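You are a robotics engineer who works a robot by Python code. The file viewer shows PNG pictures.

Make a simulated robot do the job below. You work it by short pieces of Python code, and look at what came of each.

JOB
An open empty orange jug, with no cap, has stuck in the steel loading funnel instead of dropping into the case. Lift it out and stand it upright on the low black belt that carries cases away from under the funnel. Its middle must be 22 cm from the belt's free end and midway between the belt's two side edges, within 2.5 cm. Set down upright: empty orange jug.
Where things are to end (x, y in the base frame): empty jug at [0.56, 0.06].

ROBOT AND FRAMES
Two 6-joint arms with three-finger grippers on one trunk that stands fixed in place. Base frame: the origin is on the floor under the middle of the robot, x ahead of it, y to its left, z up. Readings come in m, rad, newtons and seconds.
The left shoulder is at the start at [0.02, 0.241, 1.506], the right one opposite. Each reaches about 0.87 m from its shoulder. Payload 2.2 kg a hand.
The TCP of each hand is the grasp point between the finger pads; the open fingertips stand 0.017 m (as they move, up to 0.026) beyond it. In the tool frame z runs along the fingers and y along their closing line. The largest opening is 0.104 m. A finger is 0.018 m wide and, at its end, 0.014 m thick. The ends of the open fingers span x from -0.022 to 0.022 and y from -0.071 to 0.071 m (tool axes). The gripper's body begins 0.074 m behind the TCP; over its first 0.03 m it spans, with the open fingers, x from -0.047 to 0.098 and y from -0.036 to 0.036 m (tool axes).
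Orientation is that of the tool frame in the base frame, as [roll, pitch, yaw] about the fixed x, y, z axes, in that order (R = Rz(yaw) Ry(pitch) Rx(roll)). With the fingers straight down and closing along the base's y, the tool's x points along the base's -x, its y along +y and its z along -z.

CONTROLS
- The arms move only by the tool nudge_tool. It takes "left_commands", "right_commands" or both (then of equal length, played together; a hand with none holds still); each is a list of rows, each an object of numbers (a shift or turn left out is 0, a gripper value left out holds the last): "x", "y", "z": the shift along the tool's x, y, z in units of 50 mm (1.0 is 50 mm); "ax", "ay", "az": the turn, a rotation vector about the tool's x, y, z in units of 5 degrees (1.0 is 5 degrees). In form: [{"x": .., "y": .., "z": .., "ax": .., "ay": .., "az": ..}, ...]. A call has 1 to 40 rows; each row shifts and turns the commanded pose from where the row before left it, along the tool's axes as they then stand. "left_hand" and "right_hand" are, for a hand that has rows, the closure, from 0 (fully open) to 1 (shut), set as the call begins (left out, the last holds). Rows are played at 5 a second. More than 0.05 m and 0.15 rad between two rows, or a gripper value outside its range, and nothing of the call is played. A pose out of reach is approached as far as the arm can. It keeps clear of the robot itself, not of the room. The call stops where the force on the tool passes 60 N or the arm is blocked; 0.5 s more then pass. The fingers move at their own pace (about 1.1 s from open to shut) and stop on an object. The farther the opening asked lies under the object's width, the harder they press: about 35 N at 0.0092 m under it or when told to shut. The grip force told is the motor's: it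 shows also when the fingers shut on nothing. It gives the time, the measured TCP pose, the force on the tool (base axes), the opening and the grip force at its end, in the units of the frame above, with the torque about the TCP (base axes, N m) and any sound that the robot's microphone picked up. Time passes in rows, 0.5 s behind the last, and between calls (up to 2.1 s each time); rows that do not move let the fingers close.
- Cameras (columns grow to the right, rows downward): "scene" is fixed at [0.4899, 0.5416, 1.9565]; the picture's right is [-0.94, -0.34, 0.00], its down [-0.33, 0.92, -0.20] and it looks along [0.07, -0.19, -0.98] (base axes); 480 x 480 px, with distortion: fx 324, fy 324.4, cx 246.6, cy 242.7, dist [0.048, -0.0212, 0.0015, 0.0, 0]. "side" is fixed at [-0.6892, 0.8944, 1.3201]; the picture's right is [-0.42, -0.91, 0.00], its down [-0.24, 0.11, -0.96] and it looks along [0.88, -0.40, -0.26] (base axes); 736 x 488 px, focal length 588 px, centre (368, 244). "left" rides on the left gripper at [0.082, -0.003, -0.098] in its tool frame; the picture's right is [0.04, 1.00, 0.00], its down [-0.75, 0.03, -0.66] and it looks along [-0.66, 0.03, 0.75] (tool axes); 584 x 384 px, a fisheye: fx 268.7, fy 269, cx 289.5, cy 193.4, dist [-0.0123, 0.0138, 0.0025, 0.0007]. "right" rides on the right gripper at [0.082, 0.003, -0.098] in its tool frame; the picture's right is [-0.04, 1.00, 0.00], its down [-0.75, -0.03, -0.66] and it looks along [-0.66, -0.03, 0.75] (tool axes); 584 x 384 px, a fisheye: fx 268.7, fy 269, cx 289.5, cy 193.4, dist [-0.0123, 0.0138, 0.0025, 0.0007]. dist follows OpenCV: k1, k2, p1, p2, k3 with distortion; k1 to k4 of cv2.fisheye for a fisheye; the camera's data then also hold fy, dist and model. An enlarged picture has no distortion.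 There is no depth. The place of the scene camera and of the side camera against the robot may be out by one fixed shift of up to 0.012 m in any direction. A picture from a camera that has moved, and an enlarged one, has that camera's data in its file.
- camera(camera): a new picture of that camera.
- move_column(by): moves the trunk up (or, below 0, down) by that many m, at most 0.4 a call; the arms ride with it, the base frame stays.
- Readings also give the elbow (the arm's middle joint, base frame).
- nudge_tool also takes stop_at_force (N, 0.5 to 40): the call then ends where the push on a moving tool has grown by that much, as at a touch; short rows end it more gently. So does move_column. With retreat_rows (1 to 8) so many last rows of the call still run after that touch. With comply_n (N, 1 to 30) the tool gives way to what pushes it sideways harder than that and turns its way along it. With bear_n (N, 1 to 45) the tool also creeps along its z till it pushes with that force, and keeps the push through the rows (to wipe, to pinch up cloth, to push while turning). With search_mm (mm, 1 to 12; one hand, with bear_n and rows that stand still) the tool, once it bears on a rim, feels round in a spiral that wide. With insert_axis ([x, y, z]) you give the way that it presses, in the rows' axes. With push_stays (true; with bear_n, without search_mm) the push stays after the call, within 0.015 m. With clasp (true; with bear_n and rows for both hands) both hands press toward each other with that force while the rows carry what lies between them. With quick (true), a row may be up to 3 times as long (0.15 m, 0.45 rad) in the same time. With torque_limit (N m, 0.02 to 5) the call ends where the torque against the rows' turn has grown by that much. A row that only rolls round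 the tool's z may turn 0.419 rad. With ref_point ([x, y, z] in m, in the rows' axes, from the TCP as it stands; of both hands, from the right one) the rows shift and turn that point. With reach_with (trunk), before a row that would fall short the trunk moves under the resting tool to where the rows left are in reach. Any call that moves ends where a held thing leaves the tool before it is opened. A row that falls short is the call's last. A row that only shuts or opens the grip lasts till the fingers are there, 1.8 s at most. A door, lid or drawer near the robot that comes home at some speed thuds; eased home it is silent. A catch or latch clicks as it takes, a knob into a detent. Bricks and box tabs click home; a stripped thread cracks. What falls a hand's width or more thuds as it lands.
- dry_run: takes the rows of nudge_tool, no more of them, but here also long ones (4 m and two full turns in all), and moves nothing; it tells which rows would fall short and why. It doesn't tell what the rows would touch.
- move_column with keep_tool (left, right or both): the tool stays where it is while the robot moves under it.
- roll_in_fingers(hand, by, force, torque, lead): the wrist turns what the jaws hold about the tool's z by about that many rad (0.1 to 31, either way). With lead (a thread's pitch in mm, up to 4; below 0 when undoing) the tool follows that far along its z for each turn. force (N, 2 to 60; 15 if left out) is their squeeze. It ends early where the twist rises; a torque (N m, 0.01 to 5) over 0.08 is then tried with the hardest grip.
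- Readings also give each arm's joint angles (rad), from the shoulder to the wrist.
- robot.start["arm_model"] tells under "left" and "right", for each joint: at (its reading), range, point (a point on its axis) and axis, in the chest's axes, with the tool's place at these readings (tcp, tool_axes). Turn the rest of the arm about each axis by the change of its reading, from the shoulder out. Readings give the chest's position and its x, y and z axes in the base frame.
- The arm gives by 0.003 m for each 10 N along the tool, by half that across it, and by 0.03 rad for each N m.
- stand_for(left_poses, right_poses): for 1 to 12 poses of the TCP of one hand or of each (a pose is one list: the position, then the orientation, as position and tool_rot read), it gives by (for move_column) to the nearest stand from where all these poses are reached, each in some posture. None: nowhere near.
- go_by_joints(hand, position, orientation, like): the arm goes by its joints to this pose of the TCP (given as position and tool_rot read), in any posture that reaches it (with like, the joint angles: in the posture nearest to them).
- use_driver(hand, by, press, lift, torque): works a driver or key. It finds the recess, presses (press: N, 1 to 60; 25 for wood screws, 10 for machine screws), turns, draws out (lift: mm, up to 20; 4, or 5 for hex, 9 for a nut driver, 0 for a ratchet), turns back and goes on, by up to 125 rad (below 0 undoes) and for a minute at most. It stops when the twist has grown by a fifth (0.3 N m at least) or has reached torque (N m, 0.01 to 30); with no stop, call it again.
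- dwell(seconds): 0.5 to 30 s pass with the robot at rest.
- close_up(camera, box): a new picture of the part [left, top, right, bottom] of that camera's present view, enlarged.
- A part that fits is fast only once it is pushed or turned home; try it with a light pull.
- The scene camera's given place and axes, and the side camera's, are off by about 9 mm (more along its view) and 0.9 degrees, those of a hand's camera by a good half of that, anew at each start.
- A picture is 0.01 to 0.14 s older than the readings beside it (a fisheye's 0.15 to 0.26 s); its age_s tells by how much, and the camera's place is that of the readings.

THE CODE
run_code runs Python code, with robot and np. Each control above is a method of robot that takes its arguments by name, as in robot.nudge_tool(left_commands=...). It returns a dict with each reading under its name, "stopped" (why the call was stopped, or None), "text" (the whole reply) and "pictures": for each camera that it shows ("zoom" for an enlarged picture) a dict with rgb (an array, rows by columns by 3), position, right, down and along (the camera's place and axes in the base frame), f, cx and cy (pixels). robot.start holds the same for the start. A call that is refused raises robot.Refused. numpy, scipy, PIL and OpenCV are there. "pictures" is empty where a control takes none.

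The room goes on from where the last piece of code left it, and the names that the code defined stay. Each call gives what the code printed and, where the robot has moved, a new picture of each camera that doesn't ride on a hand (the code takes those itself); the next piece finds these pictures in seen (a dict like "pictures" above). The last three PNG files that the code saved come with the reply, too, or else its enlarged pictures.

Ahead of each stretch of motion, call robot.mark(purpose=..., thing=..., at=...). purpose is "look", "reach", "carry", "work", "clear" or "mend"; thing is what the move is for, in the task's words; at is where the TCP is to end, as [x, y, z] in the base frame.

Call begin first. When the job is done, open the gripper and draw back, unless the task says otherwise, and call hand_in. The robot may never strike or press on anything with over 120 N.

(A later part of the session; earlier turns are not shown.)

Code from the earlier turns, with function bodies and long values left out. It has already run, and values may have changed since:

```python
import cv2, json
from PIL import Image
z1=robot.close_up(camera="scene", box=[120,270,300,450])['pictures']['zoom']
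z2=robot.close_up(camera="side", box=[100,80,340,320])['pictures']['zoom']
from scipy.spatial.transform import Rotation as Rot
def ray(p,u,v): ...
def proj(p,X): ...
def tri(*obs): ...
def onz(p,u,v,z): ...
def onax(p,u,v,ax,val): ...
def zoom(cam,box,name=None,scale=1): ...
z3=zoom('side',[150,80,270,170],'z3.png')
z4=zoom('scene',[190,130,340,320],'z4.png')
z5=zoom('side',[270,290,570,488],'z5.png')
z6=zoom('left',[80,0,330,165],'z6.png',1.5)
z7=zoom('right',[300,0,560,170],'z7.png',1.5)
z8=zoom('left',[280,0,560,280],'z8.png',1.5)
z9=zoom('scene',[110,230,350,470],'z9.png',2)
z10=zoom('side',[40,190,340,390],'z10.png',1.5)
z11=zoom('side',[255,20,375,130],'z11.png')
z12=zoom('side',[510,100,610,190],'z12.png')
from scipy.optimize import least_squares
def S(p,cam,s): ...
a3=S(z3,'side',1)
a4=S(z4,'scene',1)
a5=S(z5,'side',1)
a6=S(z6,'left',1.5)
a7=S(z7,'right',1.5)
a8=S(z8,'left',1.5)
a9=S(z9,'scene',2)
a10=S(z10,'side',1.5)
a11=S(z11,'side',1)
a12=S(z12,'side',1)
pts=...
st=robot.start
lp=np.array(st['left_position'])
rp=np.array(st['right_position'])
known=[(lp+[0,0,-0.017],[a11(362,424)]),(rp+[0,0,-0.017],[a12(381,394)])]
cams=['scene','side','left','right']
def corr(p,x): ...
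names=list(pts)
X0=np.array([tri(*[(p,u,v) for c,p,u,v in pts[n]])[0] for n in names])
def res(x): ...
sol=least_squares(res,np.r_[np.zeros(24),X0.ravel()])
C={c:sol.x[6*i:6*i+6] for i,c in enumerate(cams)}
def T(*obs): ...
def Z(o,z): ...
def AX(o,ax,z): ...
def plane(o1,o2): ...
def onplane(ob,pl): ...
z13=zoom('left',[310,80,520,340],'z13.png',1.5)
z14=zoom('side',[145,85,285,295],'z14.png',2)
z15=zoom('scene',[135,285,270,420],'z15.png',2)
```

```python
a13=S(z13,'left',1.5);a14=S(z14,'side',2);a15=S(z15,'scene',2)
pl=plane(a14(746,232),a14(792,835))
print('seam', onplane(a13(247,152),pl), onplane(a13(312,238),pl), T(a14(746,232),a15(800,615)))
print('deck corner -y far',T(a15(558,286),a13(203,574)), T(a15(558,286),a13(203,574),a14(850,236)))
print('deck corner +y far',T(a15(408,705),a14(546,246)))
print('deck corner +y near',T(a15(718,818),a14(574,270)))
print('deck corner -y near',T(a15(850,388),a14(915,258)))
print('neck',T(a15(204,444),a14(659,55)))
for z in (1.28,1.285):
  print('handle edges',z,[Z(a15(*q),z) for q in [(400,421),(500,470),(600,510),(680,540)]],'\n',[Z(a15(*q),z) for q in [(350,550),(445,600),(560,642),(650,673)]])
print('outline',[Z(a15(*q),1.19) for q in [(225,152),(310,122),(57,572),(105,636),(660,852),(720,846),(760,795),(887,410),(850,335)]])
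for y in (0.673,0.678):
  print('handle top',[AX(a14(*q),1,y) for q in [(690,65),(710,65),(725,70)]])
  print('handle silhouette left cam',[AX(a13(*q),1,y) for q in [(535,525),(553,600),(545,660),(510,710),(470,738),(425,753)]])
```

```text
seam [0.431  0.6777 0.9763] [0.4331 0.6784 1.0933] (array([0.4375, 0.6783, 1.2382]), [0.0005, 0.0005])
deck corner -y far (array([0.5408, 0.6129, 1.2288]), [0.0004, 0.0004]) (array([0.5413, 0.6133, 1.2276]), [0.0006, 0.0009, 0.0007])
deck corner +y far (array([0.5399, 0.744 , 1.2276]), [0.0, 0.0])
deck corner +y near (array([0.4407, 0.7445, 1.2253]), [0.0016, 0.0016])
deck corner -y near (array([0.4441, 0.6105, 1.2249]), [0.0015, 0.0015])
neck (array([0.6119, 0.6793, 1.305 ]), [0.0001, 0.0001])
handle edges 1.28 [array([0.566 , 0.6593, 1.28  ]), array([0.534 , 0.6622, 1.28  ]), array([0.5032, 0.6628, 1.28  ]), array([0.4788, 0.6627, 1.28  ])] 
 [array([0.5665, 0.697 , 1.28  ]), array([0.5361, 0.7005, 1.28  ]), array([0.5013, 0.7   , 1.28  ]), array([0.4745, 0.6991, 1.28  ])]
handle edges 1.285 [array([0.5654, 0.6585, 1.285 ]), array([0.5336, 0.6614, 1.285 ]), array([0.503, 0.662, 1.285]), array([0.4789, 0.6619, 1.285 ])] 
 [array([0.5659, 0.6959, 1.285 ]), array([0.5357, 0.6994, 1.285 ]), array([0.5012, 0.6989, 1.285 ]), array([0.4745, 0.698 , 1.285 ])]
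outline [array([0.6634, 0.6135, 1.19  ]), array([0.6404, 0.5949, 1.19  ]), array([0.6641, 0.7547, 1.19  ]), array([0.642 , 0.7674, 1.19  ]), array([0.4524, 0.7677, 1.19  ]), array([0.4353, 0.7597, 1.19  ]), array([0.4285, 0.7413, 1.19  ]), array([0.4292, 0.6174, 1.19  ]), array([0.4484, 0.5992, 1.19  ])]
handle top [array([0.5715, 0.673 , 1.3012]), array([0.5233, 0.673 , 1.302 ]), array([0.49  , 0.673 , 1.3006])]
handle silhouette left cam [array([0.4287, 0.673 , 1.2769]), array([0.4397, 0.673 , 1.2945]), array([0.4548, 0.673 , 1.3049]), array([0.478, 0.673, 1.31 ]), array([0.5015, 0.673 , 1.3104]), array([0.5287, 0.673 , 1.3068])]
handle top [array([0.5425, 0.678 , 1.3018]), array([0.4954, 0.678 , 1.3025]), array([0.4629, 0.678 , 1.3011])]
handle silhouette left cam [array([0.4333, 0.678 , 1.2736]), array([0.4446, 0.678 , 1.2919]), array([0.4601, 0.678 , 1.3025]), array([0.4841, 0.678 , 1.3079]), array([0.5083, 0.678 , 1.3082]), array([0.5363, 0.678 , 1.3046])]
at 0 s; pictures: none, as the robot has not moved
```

```python
from scipy.spatial.transform import Slerp
from scipy.interpolate import CubicSpline, BSpline
AM=robot.start['arm_model']['left']
def fk(q,chest):
    R=np.eye(3);t=np.zeros(3);P=[]
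    for i in range(7):
        p=np.array(AM['point'][i]);a=np.array(AM['axis'][i]);P.append(R@p+t+chest)
        if np.linalg.norm(a)<.5: continue
        Ri=Rot.from_rotvec(a/np.linalg.norm(a)*(q[i]-AM['at'][i])).as_matrix()
        t=t+R@(p-Ri@p);R=R@Ri
    return R@np.array(AM['tcp'])+t+chest, R@np.array(AM['tool_axes']).T, np.array(P)
idx=[0,1,3,4,5,6]
def ik(p,Rm,chest,q0):
    lo=np.array(AM['range'])[idx,0];hi=np.array(AM['range'])[idx,1]
    def full(x): q=np.zeros(7);q[idx]=x;return q
    def f(x):
        pp,RR,_=fk(full(x),chest);return np.r_[pp-p,.3*Rot.from_matrix(RR@Rm.T).as_rotvec()]
    s=least_squares(f,np.clip(np.array(q0)[idx],lo+1e-4,hi-1e-4),bounds=(lo,hi));return full(s.x),np.linalg.norm(s.fun)
Rdown=np.diag([-1.,1,-1])
def lean(d): return Rot.from_euler('y',-d,degrees=True).as_matrix()@Rdown
print(lean(20)[:,2])
ch=np.array(st['chest position'])
for d in (15,20,25):
    q=np.array(st['left_joint angles'])
    print('lean',d)
    for p,dz in [((.50,.68,1.36),0),((.522,.68,1.287),0),((.522,.68,1.40),0),((.522,.68,1.44),0),((.525,.4,1.42),0),((.53,.2,1.40),0),((.53,.06,1.3),0),((.53,.06,1.15),0),((.53,.06,1.0),0),((.53,.06,.81),-.2),((.53,.06,.81),-.3)]:
        q,e=ik(np.array(p),lean(d),ch+[0,0,dz],q);print(p,dz,q.round(2),round(e,4),'elbow',fk(q,ch+[0,0,dz])[2][3].round(2))
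z16=zoom('side',[425,85,515,175],'z16.png',1.5)
```

```text
[ 0.34202014  0.         -0.93969262]
lean 15
(0.5, 0.68, 1.36) 0 [ 1.02  0.92  0.    0.96  0.66 -1.89 -0.5 ] 0.0 elbow [0.21 0.52 1.42]
(0.522, 0.68, 1.287) 0 [ 0.95  0.87  0.    0.85  0.64 -1.72 -0.53] 0.0 elbow [0.22 0.5  1.4 ]
(0.522, 0.68, 1.4) 0 [ 1.26  0.84  0.    0.78  0.44 -1.91 -0.6 ] 0.0 elbow [0.25 0.5  1.47]
(0.522, 0.68, 1.44) 0 [ 1.41  0.81  0.    0.69  0.33 -1.94 -0.64] 0.0 elbow [0.26 0.49 1.5 ]
(0.525, 0.4, 1.42) 0 [ 0.73  0.76  0.    1.82  0.93 -2.01  0.24] 0.0761 elbow [0.21 0.48 1.34]
(0.53, 0.2, 1.4) 0 [ 0.71 -0.4   0.    1.86 -0.61 -2.01 -0.22] 0.1099 elbow [0.25 0.11 1.29]
(0.53, 0.06, 1.3) 0 [ 0.73 -0.4   0.    1.58 -0.33 -2.01  0.03] 0.054 elbow [0.25 0.11 1.29]
(0.53, 0.06, 1.15) 0 [ 0.49 -0.4   0.    1.52 -0.35 -1.78  0.03] 0.0284 elbow [0.2  0.11 1.24]
(0.53, 0.06, 1.0) 0 [ 0.36 -0.39  0.    1.23 -0.4  -1.35  0.13] 0.0 elbow [0.16 0.11 1.22]
(0.53, 0.06, 0.81) -0.2 [ 0.36 -0.4   0.    1.26 -0.4  -1.38  0.12] 0.0 elbow [0.16 0.11 1.02]
(0.53, 0.06, 0.81) -0.3 [ 0.44 -0.4   0.    1.46 -0.36 -1.67  0.04] 0.0217 elbow [0.18 0.11 0.93]
lean 20
(0.5, 0.68, 1.36) 0 [ 0.91  0.99  0.    1.06  0.81 -1.81 -0.44] 0.0 elbow [0.19 0.53 1.41]
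(0.522, 0.68, 1.287) 0 [ 0.84  0.92  0.    0.96  0.78 -1.65 -0.48] 0.0 elbow [0.2  0.51 1.39]
(0.522, 0.68, 1.4) 0 [ 1.15  0.89  0.    0.9   0.6  -1.87 -0.53] 0.0 elbow [0.23 0.51 1.45]
(0.522, 0.68, 1.44) 0 [ 1.29  0.86  0.    0.84  0.49 -1.92 -0.57] 0.0 elbow [0.24 0.5  1.47]
(0.525, 0.4, 1.42) 0 [ 0.75  0.74  0.    1.84  0.88 -2.01  0.24] 0.0567 elbow [0.22 0.47 1.34]
(0.53, 0.2, 1.4) 0 [ 0.7  -0.38  0.    1.91 -0.56 -2.01 -0.21] 0.092 elbow [0.25 0.11 1.28]
(0.53, 0.06, 1.3) 0 [ 0.69 -0.4   0.    1.67 -0.33 -2.01 -0.01] 0.0517 elbow [0.25 0.11 1.28]
(0.53, 0.06, 1.15) 0 [ 0.44 -0.4   0.    1.59 -0.34 -1.7   0.  ] 0.0355 elbow [0.18 0.11 1.23]
(0.53, 0.06, 1.0) 0 [ 0.3  -0.4   0.    1.29 -0.42 -1.27  0.11] 0.0012 elbow [0.14 0.11 1.21]
(0.53, 0.06, 0.81) -0.2 [ 0.31 -0.4   0.    1.31 -0.41 -1.3   0.1 ] 0.0042 elbow [0.14 0.11 1.01]
(0.53, 0.06, 0.81) -0.3 [ 0.39 -0.4   0.    1.53 -0.35 -1.59  0.02] 0.0286 elbow [0.17 0.11 0.93]
lean 25
(0.5, 0.68, 1.36) 0 [ 0.8   1.06  0.    1.14  0.97 -1.7  -0.38] 0.0 elbow [0.16 0.54 1.41]
(0.522, 0.68, 1.287) 0 [ 0.73  0.98  0.    1.04  0.92 -1.55 -0.43] 0.0 elbow [0.17 0.53 1.38]
(0.522, 0.68, 1.4) 0 [ 1.04  0.95  0.    1.    0.76 -1.8  -0.47] 0.0 elbow [0.21 0.52 1.43]
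(0.522, 0.68, 1.44) 0 [ 1.19  0.92  0.    0.95  0.65 -1.87 -0.51] 0.0 elbow [0.23 0.51 1.46]
(0.525, 0.4, 1.42) 0 [ 0.76  0.71  0.    1.87  0.84 -2.01  0.24] 0.0375 elbow [0.22 0.47 1.34]
(0.53, 0.2, 1.4) 0 [ 0.7  -0.36  0.    1.96 -0.51 -2.01 -0.2 ] 0.0743 elbow [0.25 0.12 1.28]
(0.53, 0.06, 1.3) 0 [ 0.66 -0.4   0.    1.75 -0.33 -2.01 -0.04] 0.0547 elbow [0.24 0.11 1.28]
(0.53, 0.06, 1.15) 0 [ 0.38 -0.4   0.    1.64 -0.33 -1.62 -0.03] 0.0418 elbow [0.17 0.11 1.22]
(0.53, 0.06, 1.0) 0 [ 0.25 -0.4   0.    1.33 -0.42 -1.17  0.1 ] 0.0064 elbow [0.13 0.11 1.21]
(0.53, 0.06, 0.81) -0.2 [ 0.26 -0.4   0.    1.36 -0.41 -1.2   0.08] 0.0095 elbow [0.13 0.11 1.01]
(0.53, 0.06, 0.81) -0.3 [ 0.33 -0.4   0.    1.58 -0.34 -1.5  -0.01] 0.0347 elbow [0.15 0.11 0.92]
at 0 s; pictures: z16.png
```

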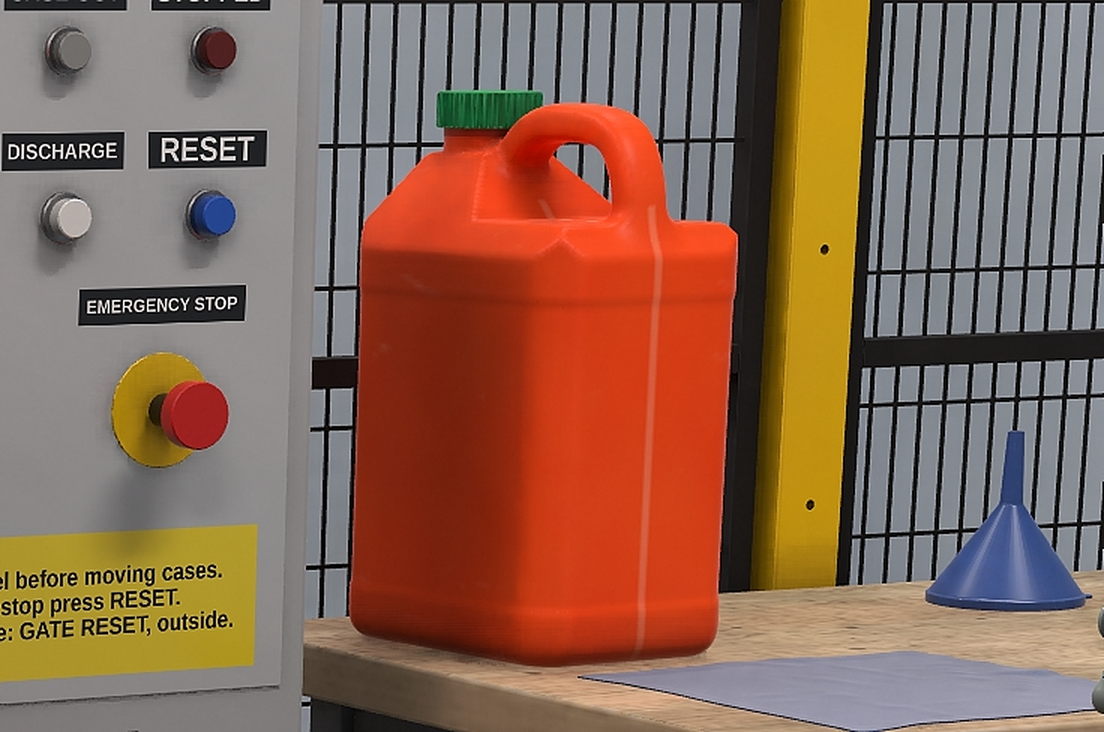

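```python
print('near rail',[Z(a7(*q),.606) for q in [(115,480),(113,494),(110,505),(500,494)]])
print('far rail',[Z(a7(*q),.606) for q in [(79,745),(79,752),(79,764),(500,741)]])
print('scene rails',[Z(a4(*q),.606) for q in [(204,52),(218,57),(366,106),(356,104),(108,346),(260,386)]])
print('far belt edge lines')
pl=plane(a5(130,296),a5(520,192))
print([onplane(a7(*q),pl) for q in [(60,724),(300,718),(470,714)]],[onplane(a6(*q),pl) for q in [(340,637),(700,645)]])
print('case corner',[Z(a7(*q),z) for z in (.46,.47) for q in [(474,703),(613,503)]], Z(a7(47,520),.465),Z(a7(38,715),.465))
def Rz(d): return Rot.from_euler('z',d,degrees=True).as_matrix()
for d in (25,30,35):
    q=np.array(st['left_joint angles'])
    print('lean',d)
    for p,yaw,dz in [((.548,.68,1.287),0,0),((.548,.68,1.39),0,0),((.55,.55,1.39),-15,0),((.552,.4,1.39),-35,0),((.555,.25,1.38),-60,0),((.556,.12,1.3),-80,0),((.556,.06,1.2),-90,0),((.556,.06,1.1),-90,0),((.556,.06,1.0),-90,0),((.556,.06,.82),-90,-.2),((.556,.06,.82),-90,-.3)]:
        tp=np.array(p)+Rz(yaw)@[-.026,0,0]
        q,e=ik(tp,Rz(yaw)@lean(d),ch+[0,0,dz],q);print(p,yaw,dz,q.round(2),round(e,4),'elbow',fk(q,ch+[0,0,dz])[2][3].round(2))
```

```text
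near rail [array([ 0.3987, -0.0988,  0.606 ]), array([ 0.4093, -0.0991,  0.606 ]), array([ 0.4177, -0.1008,  0.606 ]), array([0.4218, 0.3088, 0.606 ])]
far rail [array([ 0.678 , -0.1027,  0.606 ]), array([ 0.6887, -0.1015,  0.606 ]), array([ 0.7075, -0.0992,  0.606 ]), array([0.6906, 0.5143, 0.606 ])]
scene rails [array([ 0.7023, -0.0993,  0.606 ]), array([ 0.6755, -0.0985,  0.606 ]), array([ 0.3993, -0.0976,  0.606 ]), array([ 0.417 , -0.0953,  0.606 ]), array([0.6773, 0.4511, 0.606 ]), array([0.4172, 0.429 , 0.606 ])]
far belt edge lines
[array([ 0.6959, -0.11  ,  0.4654]), array([0.7044, 0.3204, 0.4479]), array([0.7111, 0.633 , 0.4348])] [array([ 0.7033, -0.1525,  0.4619]), array([0.7056, 0.422 , 0.4443])]
case corner [array([0.6837, 0.5983, 0.46  ]), array([0.4324, 0.5953, 0.46  ]), array([0.6804, 0.5873, 0.47  ]), array([0.4324, 0.5843, 0.47  ])] [ 0.4263 -0.1515  0.465 ] [ 0.6795 -0.1496  0.465 ]
lean 25
(0.548, 0.68, 1.287) 0 0 [ 0.73  0.98  0.    1.04  0.92 -1.55 -0.43] 0.0 elbow [0.17 0.53 1.38]
(0.548, 0.68, 1.39) 0 0 [ 1.01  0.96  0.    1.01  0.78 -1.78 -0.46] 0.0 elbow [0.2  0.52 1.43]
(0.55, 0.55, 1.39) -15 0 [ 0.83  0.92  0.    1.4   0.99 -1.89 -0.34] 0.0 elbow [0.19 0.51 1.39]
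(0.552, 0.4, 1.39) -35 0 [ 0.8   0.72  0.    1.65  1.03 -2.01 -0.37] 0.0104 elbow [0.23 0.47 1.35]
(0.555, 0.25, 1.38) -60 0 [ 0.76  0.44  0.    1.72  0.99 -2.01 -0.62] 0.0536 elbow [0.26 0.39 1.3 ]
(0.556, 0.12, 1.3) -80 0 [ 0.77  0.01  0.    1.48  0.57 -2.01 -1.08] 0.0511 elbow [0.28 0.25 1.28]
(0.556, 0.06, 1.2) -90 0 [ 0.71 -0.15  0.    1.36  0.35 -2.   -1.31] 0.0 elbow [0.26 0.19 1.27]
(0.556, 0.06, 1.1) -90 0 [ 0.62 -0.13  0.    1.19  0.33 -1.77 -1.42] 0.0 elbow [0.24 0.2  1.25]
(0.556, 0.06, 1.0) -90 0 [ 0.62 -0.12  0.    0.87  0.34 -1.47 -1.54] 0.0 elbow [0.24 0.2  1.25]
(0.556, 0.06, 0.82) -90 -0.2 [ 0.61 -0.12  0.    0.95  0.34 -1.54 -1.51] 0.0 elbow [0.24 0.2  1.04]
(0.556, 0.06, 0.82) -90 -0.3 [ 0.63 -0.14  0.    1.23  0.33 -1.82 -1.4 ] 0.0 elbow [0.24 0.19 0.95]
lean 30
(0.548, 0.68, 1.287) 0 0 [ 0.62  1.04  0.    1.12  1.05 -1.43 -0.39] 0.0 elbow [0.15 0.54 1.38]
(0.548, 0.68, 1.39) 0 0 [ 0.9   1.02  0.    1.1   0.93 -1.68 -0.4 ] 0.0 elbow [0.18 0.53 1.42]
(0.55, 0.55, 1.39) -15 0 [ 0.74  1.    0.    1.46  1.11 -1.75 -0.3 ] 0.0 elbow [0.17 0.53 1.39]
(0.552, 0.4, 1.39) -35 0 [ 0.78  0.75  0.    1.67  1.09 -1.94 -0.35] 0.0 elbow [0.22 0.48 1.35]
(0.555, 0.25, 1.38) -60 0 [ 0.78  0.44  0.    1.72  1.04 -2.01 -0.6 ] 0.0317 elbow [0.26 0.39 1.31]
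(0.556, 0.12, 1.3) -80 0 [ 0.75  0.05  0.    1.53  0.69 -2.01 -1.02] 0.0362 elbow [0.28 0.26 1.28]
(0.556, 0.06, 1.2) -90 0 [ 0.69 -0.11  0.    1.36  0.48 -1.97 -1.29] 0.0 elbow [0.26 0.2  1.26]
(0.556, 0.06, 1.1) -90 0 [ 0.61 -0.1   0.    1.18  0.45 -1.74 -1.43] 0.0 elbow [0.24 0.21 1.24]
(0.556, 0.06, 1.0) -90 0 [ 0.62 -0.09  0.    0.84  0.46 -1.45 -1.57] 0.0 elbow [0.24 0.21 1.25]
(0.556, 0.06, 0.82) -90 -0.2 [ 0.61 -0.09  0.    0.93  0.45 -1.52 -1.54] 0.0 elbow [0.24 0.21 1.04]
(0.556, 0.06, 0.82) -90 -0.3 [ 0.62 -0.1   0.    1.23  0.45 -1.79 -1.4 ] 0.0 elbow [0.24 0.21 0.95]
lean 35
(0.548, 0.68, 1.287) 0 0 [ 0.5   1.1   0.    1.18  1.17 -1.29 -0.36] 0.0 elbow [0.12 0.55 1.39]
(0.548, 0.68, 1.39) 0 0 [ 0.78  1.1   0.    1.17  1.07 -1.55 -0.35] 0.0 elbow [0.15 0.55 1.42]
(0.55, 0.55, 1.39) -15 0 [ 0.64  1.08  0.    1.51  1.23 -1.59 -0.27] 0.0 elbow [0.14 0.54 1.4 ]
(0.552, 0.4, 1.39) -35 0 [ 0.71  0.83  0.    1.7   1.19 -1.8  -0.33] 0.0 elbow [0.2  0.49 1.35]
(0.555, 0.25, 1.38) -60 0 [ 0.8   0.44  0.    1.71  1.07 -2.01 -0.58] 0.0096 elbow [0.26 0.39 1.31]
(0.556, 0.12, 1.3) -80 0 [ 0.74  0.08  0.    1.55  0.8  -2.01 -0.98] 0.0196 elbow [0.27 0.27 1.27]
(0.556, 0.06, 1.2) -90 0 [ 0.68 -0.08  0.    1.35  0.59 -1.94 -1.28] 0.0 elbow [0.26 0.22 1.26]
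(0.556, 0.06, 1.1) -90 0 [ 0.6  -0.07  0.    1.16  0.56 -1.72 -1.43] 0.0 elbow [0.24 0.22 1.24]
(0.556, 0.06, 1.0) -90 0 [ 0.63 -0.06  0.    0.8   0.57 -1.43 -1.62] 0.0 elbow [0.25 0.22 1.25]
(0.556, 0.06, 0.82) -90 -0.2 [ 0.61 -0.06  0.    0.9   0.56 -1.5  -1.58] 0.0 elbow [0.24 0.22 1.04]
(0.556, 0.06, 0.82) -90 -0.3 [ 0.61 -0.07  0.    1.21  0.57 -1.76 -1.4 ] 0.0 elbow [0.24 0.22 0.94]
at 0 s; pictures: none, as the robot has not moved
```

```python
from math import comb
def bez(P,s):
    P=np.array(P,float);n=len(P)-1
    return sum(comb(n,i)*(1-s)**(n-i)*s**i*P[i] for i in range(n+1))
def ease(t): t=np.clip(t,0,1);return t*t*(3-2*t)
def pose(r): return np.array(r['left_position']),Rot.from_euler('xyz',r['left_tool_rot']).as_matrix()
def rows(p,Rm,way):
    out=[]
    for p2,R2 in way:
        d=Rm.T@(p2-p)/.05;a=np.degrees(Rot.from_matrix(Rm.T@R2).as_rotvec())/5
        out.append(dict(zip(('x','y','z','ax','ay','az'),map(float,np.r_[d,a]))));p,Rm=p2,R2
    return out
def arc(P,n,e=ease):
    ss=np.linspace(0,1,400);X=np.array([bez(P,s) for s in ss]);L=np.r_[0,np.cumsum(np.linalg.norm(np.diff(X[:,:3],axis=0),axis=1))]
    return [bez(P,np.interp(e(i/n)*L[-1],L,ss)) for i in range(1,n+1)]
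LE=30
G=np.array([.524,.680,1.289]);RG=lean(LE);PRE=G-.08*RG[:,2]
p0,R0m=pose(st)
n=10
way=[(p,lean(LE*ease((i+1)/(n-1)))) for i,p in enumerate(arc([p0,[.375,.55,1.37],PRE-.05*RG[:,2],PRE],n))]
rw=rows(p0,R0m,way)
q=np.array(st['left_joint angles'])
for (p,Rm),r in zip(way,rw):
    q,e=ik(p,Rm,ch,q);print(p.round(3),q.round(2),round(e,4),round(.05*np.linalg.norm([r['x'],r['y'],r['z']]),3))
print(robot.dry_run(left_commands=rw)['text'])
print('ridge top',T(a15(325,535),a14(615,143)))
n=30
cw=arc([[.548,.68,1.39],[.56,.55,1.41],[.60,.25,1.41],[.57,.058,1.42],[.555,.058,1.25],[.555,.058,1.06]],n)
cway=[]
for i,c in enumerate(cw):
    s=ease((i+1)/n);yaw=-90*ease((s-.12)/.83)
    tp=c+Rz(yaw)@[-.024,0,0];cway.append((tp,Rz(yaw)@RG))
    q,e=ik(tp,Rz(yaw)@RG,ch,q);print(c.round(3),round(yaw),q.round(2),round(e,4))
```

```text
[0.363 0.518 1.296] [ 0.    1.57  0.    1.88  1.57 -1.56  0.31] 0.0021 0.007
[0.367 0.527 1.311] [ 0.05  1.57  0.    1.85  1.57 -1.57  0.28] 0.008 0.019
[0.377 0.544 1.331] [ 0.1   1.57  0.    1.8   1.57 -1.57  0.23] 0.0136 0.027
[0.391 0.568 1.349] [ 0.15  1.57  0.    1.72  1.56 -1.54  0.15] 0.0164 0.033
[0.408 0.596 1.365] [ 0.19  1.57  0.    1.63  1.57 -1.48  0.06] 0.0151 0.036
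[0.428 0.624 1.374] [ 0.2   1.57  0.    1.54  1.58 -1.4  -0.04] 0.0098 0.036
[0.449 0.651 1.378] [ 0.18  1.57  0.    1.46  1.6  -1.3  -0.12] 0.001 0.033
[0.467 0.67  1.374] [ 0.45  1.34  0.    1.35  1.36 -1.46 -0.21] 0.0 0.027
[0.48  0.679 1.364] [ 0.53  1.25  0.    1.29  1.27 -1.49 -0.27] 0.0 0.018
[0.484 0.68  1.358] [ 0.54  1.23  0.    1.27  1.24 -1.49 -0.28] 0.0 0.007
left hand would fall short: row 1, 2, 3, 4 (row 1: the arm can't take that pose from this posture; short by 0.005 m and 0.017 rad; another posture of the arm reaches the last pose; with reach_with the robot looks for a place from which the rows are in reach)
ridge top (array([0.5772, 0.7026, 1.2672]), [0.0042, 0.0042])
[0.548 0.677 1.39 ] 0 [ 0.9   1.02  0.    1.1   0.92 -1.68 -0.4 ] 0.0
[0.549 0.669 1.392] 0 [ 0.89  1.02  0.    1.14  0.93 -1.69 -0.37] 0.0
[0.55  0.656 1.393] 0 [ 0.86  1.01  0.    1.19  0.94 -1.7  -0.32] 0.0
[0.552 0.639 1.395] 0 [ 0.84  1.01  0.    1.26  0.95 -1.71 -0.27] 0.0
[0.554 0.617 1.397] 0 [ 0.81  1.    0.    1.33  0.95 -1.73 -0.2 ] 0.0
[0.557 0.592 1.399] 0 [ 0.8   0.97  0.    1.41  0.94 -1.75 -0.13] 0.0
[0.56  0.563 1.401] 0 [ 0.79  0.94  0.    1.49  0.93 -1.79 -0.07] 0.0
[0.562 0.531 1.402] -1 [ 0.79  0.89  0.    1.56  0.9  -1.83 -0.02] 0.0
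[0.565 0.496 1.403] -3 [ 0.79  0.83  0.    1.63  0.87 -1.88  0.  ] 0.0
[0.568 0.459 1.403] -7 [ 0.8   0.76  0.    1.68  0.85 -1.93  0.  ] 0.0
[0.57  0.42  1.403] -11 [ 0.82  0.68  0.    1.72  0.83 -1.98 -0.03] 0.0
[0.572 0.38  1.402] -17 [ 0.82  0.6   0.    1.76  0.81 -2.01 -0.07] 0.0026
[0.574 0.338 1.399] -24 [ 0.81  0.53  0.    1.78  0.82 -2.01 -0.14] 0.0108
[0.575 0.296 1.394] -31 [ 0.8   0.45  0.    1.79  0.82 -2.01 -0.22] 0.0186
[0.575 0.254 1.387] -39 [ 0.79  0.37  0.    1.78  0.8  -2.01 -0.33] 0.0257
[0.574 0.213 1.376] -47 [ 0.79  0.27  0.    1.75  0.77 -2.01 -0.45] 0.0313
[0.573 0.173 1.36 ] -55 [ 0.78  0.17  0.    1.7   0.72 -2.01 -0.59] 0.0343
[0.57  0.138 1.339] -63 [ 0.77  0.07  0.    1.64  0.65 -2.01 -0.73] 0.0332
[0.567 0.109 1.311] -70 [ 0.75 -0.01  0.    1.58  0.58 -2.01 -0.86] 0.0272
[0.564 0.088 1.278] -76 [ 0.73 -0.06  0.    1.53  0.53 -2.01 -0.99] 0.017
[0.561 0.074 1.244] -81 [ 0.71 -0.09  0.    1.48  0.49 -2.01 -1.1 ] 0.0041
[0.559 0.066 1.21 ] -84 [ 0.68 -0.11  0.    1.42  0.47 -1.97 -1.19] 0.0
[0.557 0.062 1.178] -87 [ 0.65 -0.11  0.    1.36  0.46 -1.91 -1.28] 0.0
[0.556 0.06  1.149] -89 [ 0.63 -0.11  0.    1.29  0.45 -1.85 -1.34] 0.0
[0.556 0.059 1.123] -90 [ 0.62 -0.11  0.    1.24  0.44 -1.8  -1.39] 0.0
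[0.555 0.058 1.102] -90 [ 0.61 -0.11  0.    1.19  0.44 -1.75 -1.42] 0.0
[0.555 0.058 1.084] -90 [ 0.6  -0.11  0.    1.14  0.44 -1.7  -1.44] 0.0
[0.555 0.058 1.071] -90 [ 0.6  -0.1   0.    1.11  0.44 -1.67 -1.46] 0.0
[0.555 0.058 1.063] -90 [ 0.6  -0.1   0.    1.08  0.44 -1.64 -1.47] 0.0
[0.555 0.058 1.06 ] -90 [ 0.6  -0.1   0.    1.08  0.44 -1.64 -1.48] 0.0
at 0 s; pictures: scene, side
```

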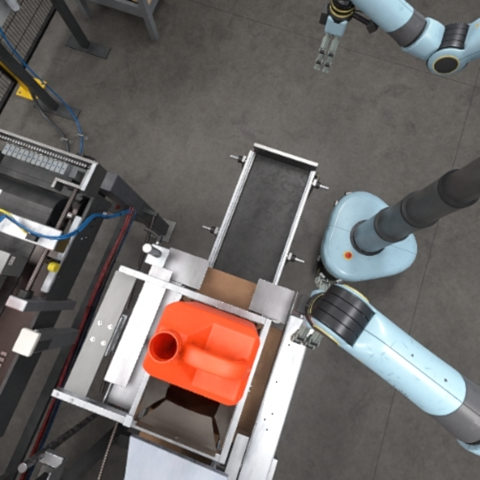

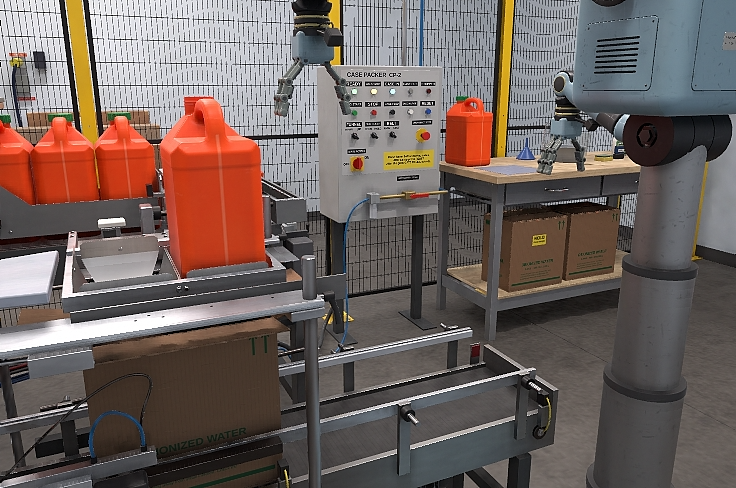

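```python
q0=np.array(st['left_joint angles'])
for LE in (35,38):
    RG=lean(LE);PRE=G-.07*RG[:,2]
    qg,e=ik(PRE,RG,ch,[.5,1.1,0,1.2,1.2,-1.3,-.3]);print(LE,PRE.round(3),qg.round(2),e)
    for s in np.linspace(0,1,9):
        p,Rm,_=fk(q0+(qg-q0)*s,ch);print('  ',p.round(3),np.degrees(Rot.from_matrix(Rm@Rdown.T).as_rotvec()).round(1))
    q=qg;n=30
    cw=arc([[.548,.68,1.39],[.56,.55,1.40],[.62,.25,1.40],[.58,.058,1.39],[.555,.058,1.22],[.555,.058,1.06]],n)
    o=[]
    for i,c in enumerate(cw):
        s=ease((i+1)/n);yaw=-90*ease((s-.2)/.8)
        tp=c+Rz(yaw)@[-.024,0,0]
        q,e=ik(tp,Rz(yaw)@RG,ch,q);o.append((c.round(2).tolist(),round(yaw),q[[1,5]].round(2).tolist(),round(float(e),3)))
    print(*o[8:24:2],sep='\n')
```

```text
35 [0.484 0.68  1.346] [ 0.29  1.38  0.    1.33  1.46 -1.22 -0.25] 2.651179035072161e-09
   [0.361 0.514 1.29 ] [-0.   0.   0.1]
   [0.383 0.531 1.296] [-1.3 -4.6 -0. ]
   [0.403 0.549 1.303] [-2.1 -9.3 -0.1]
   [0.421 0.569 1.311] [ -2.6 -13.9  -0.2]
   [0.438 0.59  1.319] [ -2.8 -18.5  -0.3]
   [0.452 0.611 1.327] [ -2.6 -22.9  -0.3]
   [0.465 0.634 1.334] [ -2.  -27.1  -0.3]
   [0.475 0.657 1.341] [ -1.2 -31.2  -0.2]
   [0.484 0.68  1.346] [ -0. -35.  -0.]
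([0.57, 0.5, 1.39], 0, [0.88, -1.74], 0.0)
([0.58, 0.43, 1.39], -4, [0.7, -1.86], 0.0)
([0.58, 0.35, 1.39], -14, [0.51, -1.94], 0.0)
([0.58, 0.26, 1.37], -28, [0.33, -1.99], 0.0)
([0.58, 0.18, 1.35], -45, [0.15, -2.01], 0.0)
([0.58, 0.12, 1.3], -61, [0.02, -1.99], 0.0)
([0.57, 0.08, 1.24], -74, [-0.06, -1.93], 0.0)
([0.56, 0.06, 1.18], -83, [-0.08, -1.85], 0.0)
38 [0.481 0.68  1.344] [ 0.02  1.57  0.    1.36  1.73 -0.95 -0.27] 0.0032006340275997436
   [0.361 0.514 1.29 ] [-0.   0.   0.1]
   [0.38  0.527 1.291] [-2.2 -4.1 -0.3]
   [0.399 0.542 1.295] [-3.9 -8.5 -0.5]
   [0.417 0.559 1.299] [ -4.9 -13.1  -0.7]
   [0.434 0.579 1.305] [ -5.3 -18.   -0.8]
   [0.449 0.601 1.313] [ -5.  -22.9  -0.7]
   [0.463 0.625 1.322] [ -4.1 -27.9  -0.6]
   [0.475 0.652 1.332] [ -2.4 -32.9  -0.4]
   [0.484 0.681 1.344] [ -0.1 -37.7  -0. ]
([0.57, 0.5, 1.39], 0, [2.21, -0.46], 0.0)
([0.58, 0.43, 1.39], -4, [2.4, -0.31], 0.0)
([0.58, 0.35, 1.39], -14, [2.57, -0.16], 0.006)
([0.58, 0.26, 1.37], -28, [2.57, -0.07], 0.057)
([0.58, 0.18, 1.35], -45, [2.57, -0.24], 0.108)
([0.58, 0.12, 1.3], -61, [2.57, -0.39], 0.15)
([0.57, 0.08, 1.24], -74, [2.57, -0.49], 0.182)
([0.56, 0.06, 1.18], -83, [2.57, -0.55], 0.205)
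at 0 s; pictures: none, as the robot has not moved
```

```python
LE=34;RG=lean(LE);PRE=G+np.array([-.03,0,.07]);RP=lean(32)
qg,e=ik(PRE,RP,ch,[.5,1.1,0,1.2,1.2,-1.3,-.3]);print(qg.round(2),e)
qm=(q0+qg)/2
def f(x):
    q=np.zeros(7);q[idx]=x;p,Rm,_=fk(q,ch)
    return np.r_[(p-[.42,.585,1.362])*10,Rot.from_matrix(Rm@lean(18).T).as_rotvec()*.6,(q-qm)*.08]
qv=np.zeros(7);qv[idx]=least_squares(f,qm[idx]).x
qc=2*qv-qm;n=10;way=[]
off=p0-fk(q0,ch)[0]
for i in range(1,n+1):
    s=ease(i/n);q=bez([q0,qc,qg],s);p,Rm,_=fk(q,ch);Rm=Rot.from_matrix(Rm).as_matrix();p=p+off*(1-s);way.append((p,Rm))
    print(p.round(3),np.degrees(Rot.from_matrix(Rm@Rdown.T).as_rotvec()).round(1),q.round(2),'tip',(p+Rm@[.022,.071,.017]).round(3))
way[-1]=(PRE,RP)
rw=rows(p0,R0m,way)
print(robot.dry_run(left_commands=rw)['text'])
n=20
cw=arc([[.548,.68,1.39],[.56,.55,1.40],[.63,.25,1.39],[.58,.058,1.37],[.555,.058,1.2],[.555,.058,1.06]],n)
cway=[]
for i,c in enumerate(cw):
    s=ease((i+1)/n);yaw=-90*ease((s-.2)/.8);cway.append((c+Rz(yaw)@[-.024,0,0],Rz(yaw)@RG))
print(robot.dry_run(left_commands=rows(p0,R0m,way+[(G,RG),(G+[0,0,.1],RG)]+cway))['text'])
```

```text
[ 0.56  1.21  0.    1.26  1.22 -1.47 -0.29] 1.235494263057966e-09
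[0.365 0.517 1.294] [ 0.  -0.5  0. ] [ 0.01  1.55  0.    1.88  1.56 -1.58  0.31] tip [0.343 0.588 1.277]
[0.373 0.525 1.307] [ 0.1 -2.3 -0.1] [ 0.04  1.56  0.    1.86  1.56 -1.58  0.28] tip [0.351 0.596 1.289]
[0.385 0.539 1.325] [ 0.1 -5.5 -0.2] [ 0.09  1.56  0.    1.81  1.56 -1.57  0.24] tip [0.365 0.61  1.306]
[0.402 0.559 1.344] [  0.1 -10.   -0.2] [ 0.16  1.55  0.    1.75  1.54 -1.56  0.17] tip [0.384 0.63  1.324]
[0.421 0.585 1.362] [  0.  -15.4  -0.1] [ 0.24  1.51  0.    1.66  1.5  -1.54  0.09] tip [0.405 0.656 1.34 ]
[0.441 0.615 1.374] [ -0.  -21.    0.1] [ 0.32  1.44  0.    1.56  1.45 -1.53 -0.01] tip [0.426 0.686 1.35 ]
[0.459 0.643 1.377] [  0.  -25.9   0.3] [ 0.41  1.37  0.    1.46  1.37 -1.51 -0.11] tip [0.447 0.714 1.352]
[0.476 0.665 1.371] [  0.1 -29.4   0.3] [ 0.49  1.29  0.    1.36  1.3  -1.49 -0.2 ] tip [0.465 0.735 1.346]
[0.489 0.676 1.363] [  0.  -31.4   0.1] [ 0.54  1.23  0.    1.29  1.25 -1.47 -0.27] tip [0.479 0.747 1.337]
[0.494 0.68  1.359] [ -0. -32.  -0.] [ 0.56  1.21  0.    1.26  1.22 -1.47 -0.29] tip [0.484 0.751 1.333]
every row is in reach
every row is in reach
at 0 s; pictures: scene, side
```

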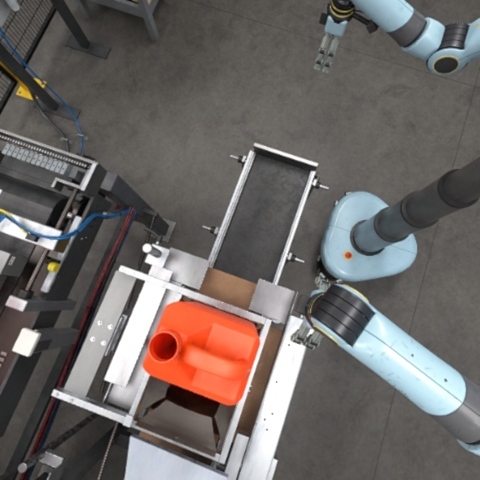

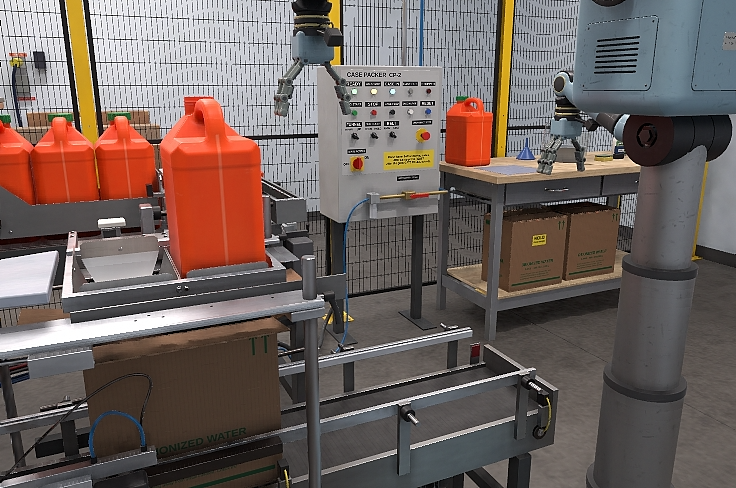

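```python
robot.mark(purpose="reach",thing="empty orange jug",at=G.tolist())
r=robot.nudge_tool(left_commands=rw,left_hand=0.0)
print(r['text'])
L1=robot.camera(camera='left')['pictures']['left']
im=cv2.resize(L1['rgb'],None,fx=2,fy=2,interpolation=cv2.INTER_CUBIC)
ring=[[.612+.033*np.cos(t),.6793+.033*np.sin(t),1.305] for t in np.linspace(0,6.28,16)]
for u,v in proj(L1,ring+[[x,y,1.289] for x in(.48,.5,.52,.54) for y in(.6615,.6985)]):
    cv2.circle(im,(int(2*u+.5),int(2*v+.5)),3,(0,255,0),-1)
Image.fromarray(im).save('l1.png')
z17=zoom('side',[130,20,290,170],'z17.png',1.5)
```

```text
clock: 2.5
left_position: [0.4922, 0.679, 1.3585]
left_tool_rot: [-3.139, 0.553, -3.134]
left_force: [0.3, -0.8, 0.2]
left_ft_torque: [-0.02, 0.02, 0.03]
left_opening: 0.104
left_grasp_force: 0.1
left_joint angles: [0.552, 1.218, 0.0, 1.267, 1.236, -1.463, -0.279]
left_elbow: [0.1081, 0.5646, 1.4222]
right_position: [0.5153, -0.2407, 1.1168]
right_tool_rot: [-3.141, -0.002, -3.142]
right_force: [0.2, 1.0, -0.3]
right_ft_torque: [0.01, 0.01, 0.02]
right_opening: 0.1041
right_grasp_force: 0.0
right_joint angles: [0.513, 0.0, 0.0, 1.496, 0.0, -2.009, 0.0]
right_elbow: [0.2129, -0.2392, 1.2239]
left joints allow a turn about the tool's z of: [2.618, -3.142]
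trunk travel left (down, up): [-0.698, 0.044]
chest position: [0.0004, 0.0004, 1.5063]
chest axes: [[1.0, 0.0, -0.0007], [0.0, 1.0, -0.0002], [0.0007, 0.0002, 1.0]]
at 2 s; pictures: scene, side, l1.png, z17.png
```

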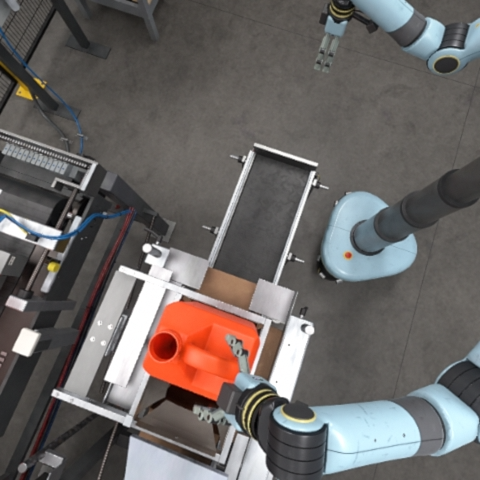

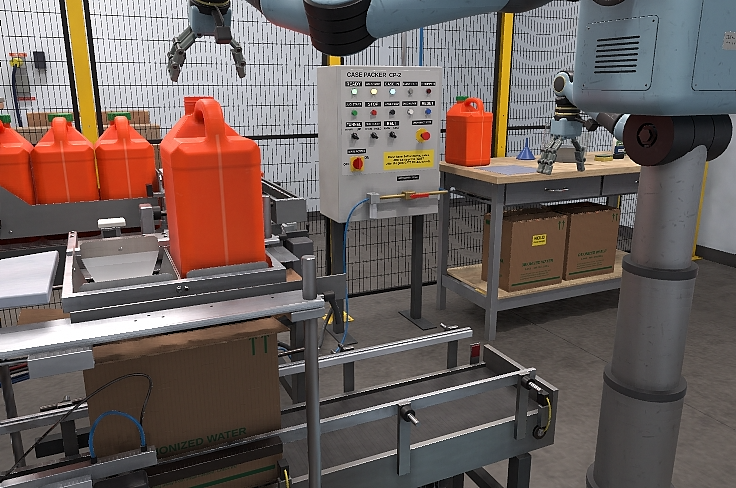

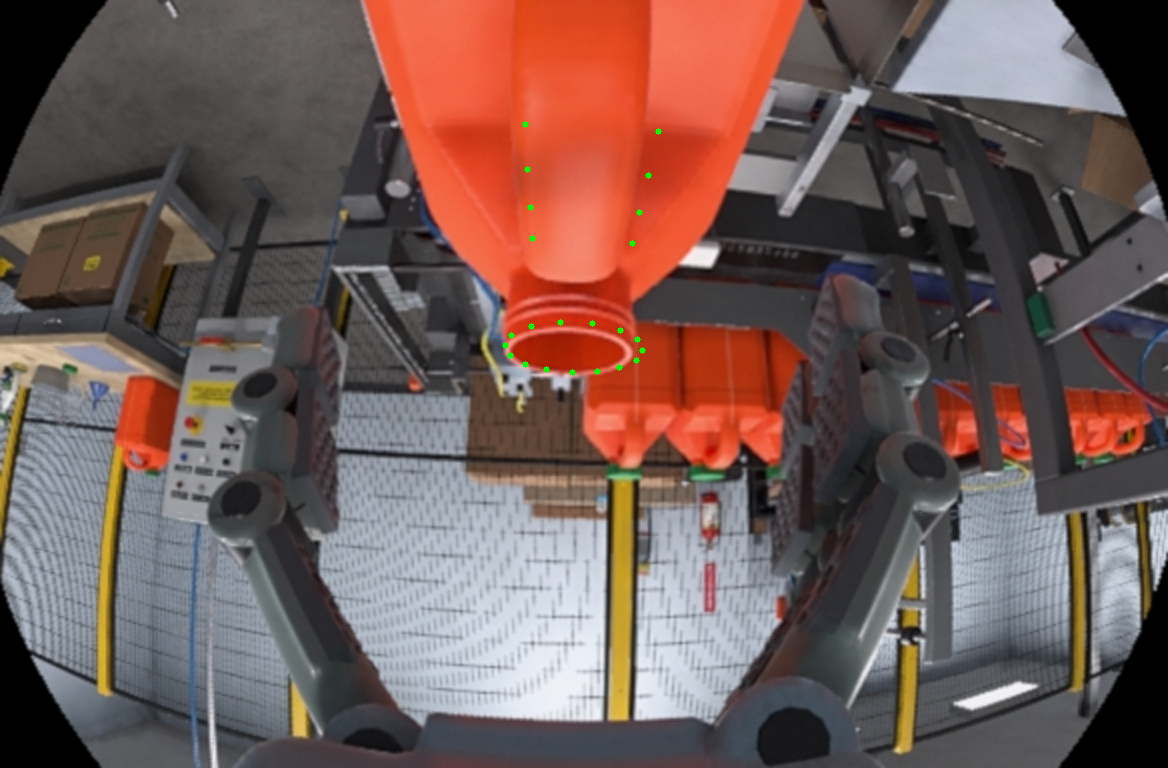

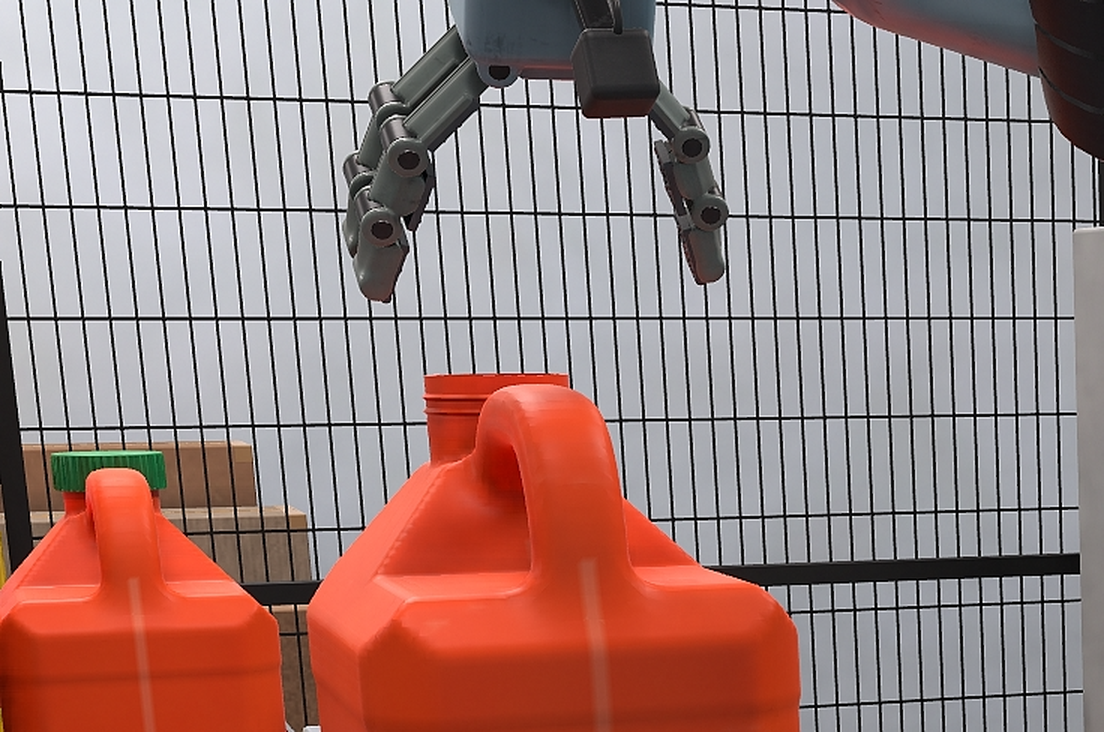

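```python
G=np.array([.526,.6785,1.295])
robot.mark(purpose="reach",thing="empty orange jug",at=G.tolist())
def line(pa,Ra,pb,Rb,n,e=ease):
    sl=Slerp([0,1],Rot.from_matrix([Ra,Rb]))
    return [(pa+(pb-pa)*e(i/n),sl(e(i/n)).as_matrix()) for i in range(1,n+1)]
p,Rm=pose(r)
r=robot.nudge_tool(left_commands=rows(p,Rm,line(p,Rm,G,RG,6)))
print(r['stopped'],r['left_position'],r['left_tool_rot'],r['left_force'])
if r['stopped'] is None and np.linalg.norm(r['left_force'])<4 and np.linalg.norm(pose(r)[0]-G)<.005:
    r=robot.nudge_tool(left_commands=[{}],left_hand=1.0)
    print(r['text'])
L2=robot.camera(camera='left')['pictures']['left']
Image.fromarray(L2['rgb']).resize((1168,768),Image.LANCZOS).save('l2.png')
z18=zoom('side',[130,20,290,170],'z18.png',1.5)
```

```text
None [0.5283, 0.6819, 1.2948] [3.141, 0.594, 3.136] [-1.0, -0.6, -0.6]
clock: 5.8
left_position: [0.5284, 0.6814, 1.2943]
left_tool_rot: [3.14, 0.598, 3.136]
left_force: [-0.2, -0.8, 0.2]
left_mean force: [-0.3, -0.35, 0.14]
left_ft_torque: [-0.05, -0.01, 0.03]
left_opening: 0.0255
left_grasp_force: 34.3
left_joint angles: [0.567, 1.073, 0.0, 1.154, 1.124, -1.346, -0.379]
left_elbow: [0.1337, 0.5422, 1.3832]
right_position: [0.5156, -0.2406, 1.1166]
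right_tool_rot: [-3.141, -0.002, -3.142]
right_force: [-0.4, 0.2, 0.1]
right_mean force: [0.03, -0.11, 0.06]
right_ft_torque: [0.0, 0.04, 0.01]
right_opening: 0.1041
right_grasp_force: 0.0
right_joint angles: [0.513, 0.0, 0.0, 1.496, 0.0, -2.009, 0.0]
right_elbow: [0.2129, -0.2392, 1.2239]
left joints allow a turn about the tool's z of: [2.618, -3.316]
trunk travel left (down, up): [-0.698, 0.044]
chest position: [0.0007, 0.0005, 1.5063]
chest axes: [[1.0, 0.0, -0.0009], [0.0, 1.0, -0.0003], [0.0009, 0.0003, 1.0]]
at 6 s; pictures: scene, side, l2.png, z18.png
```

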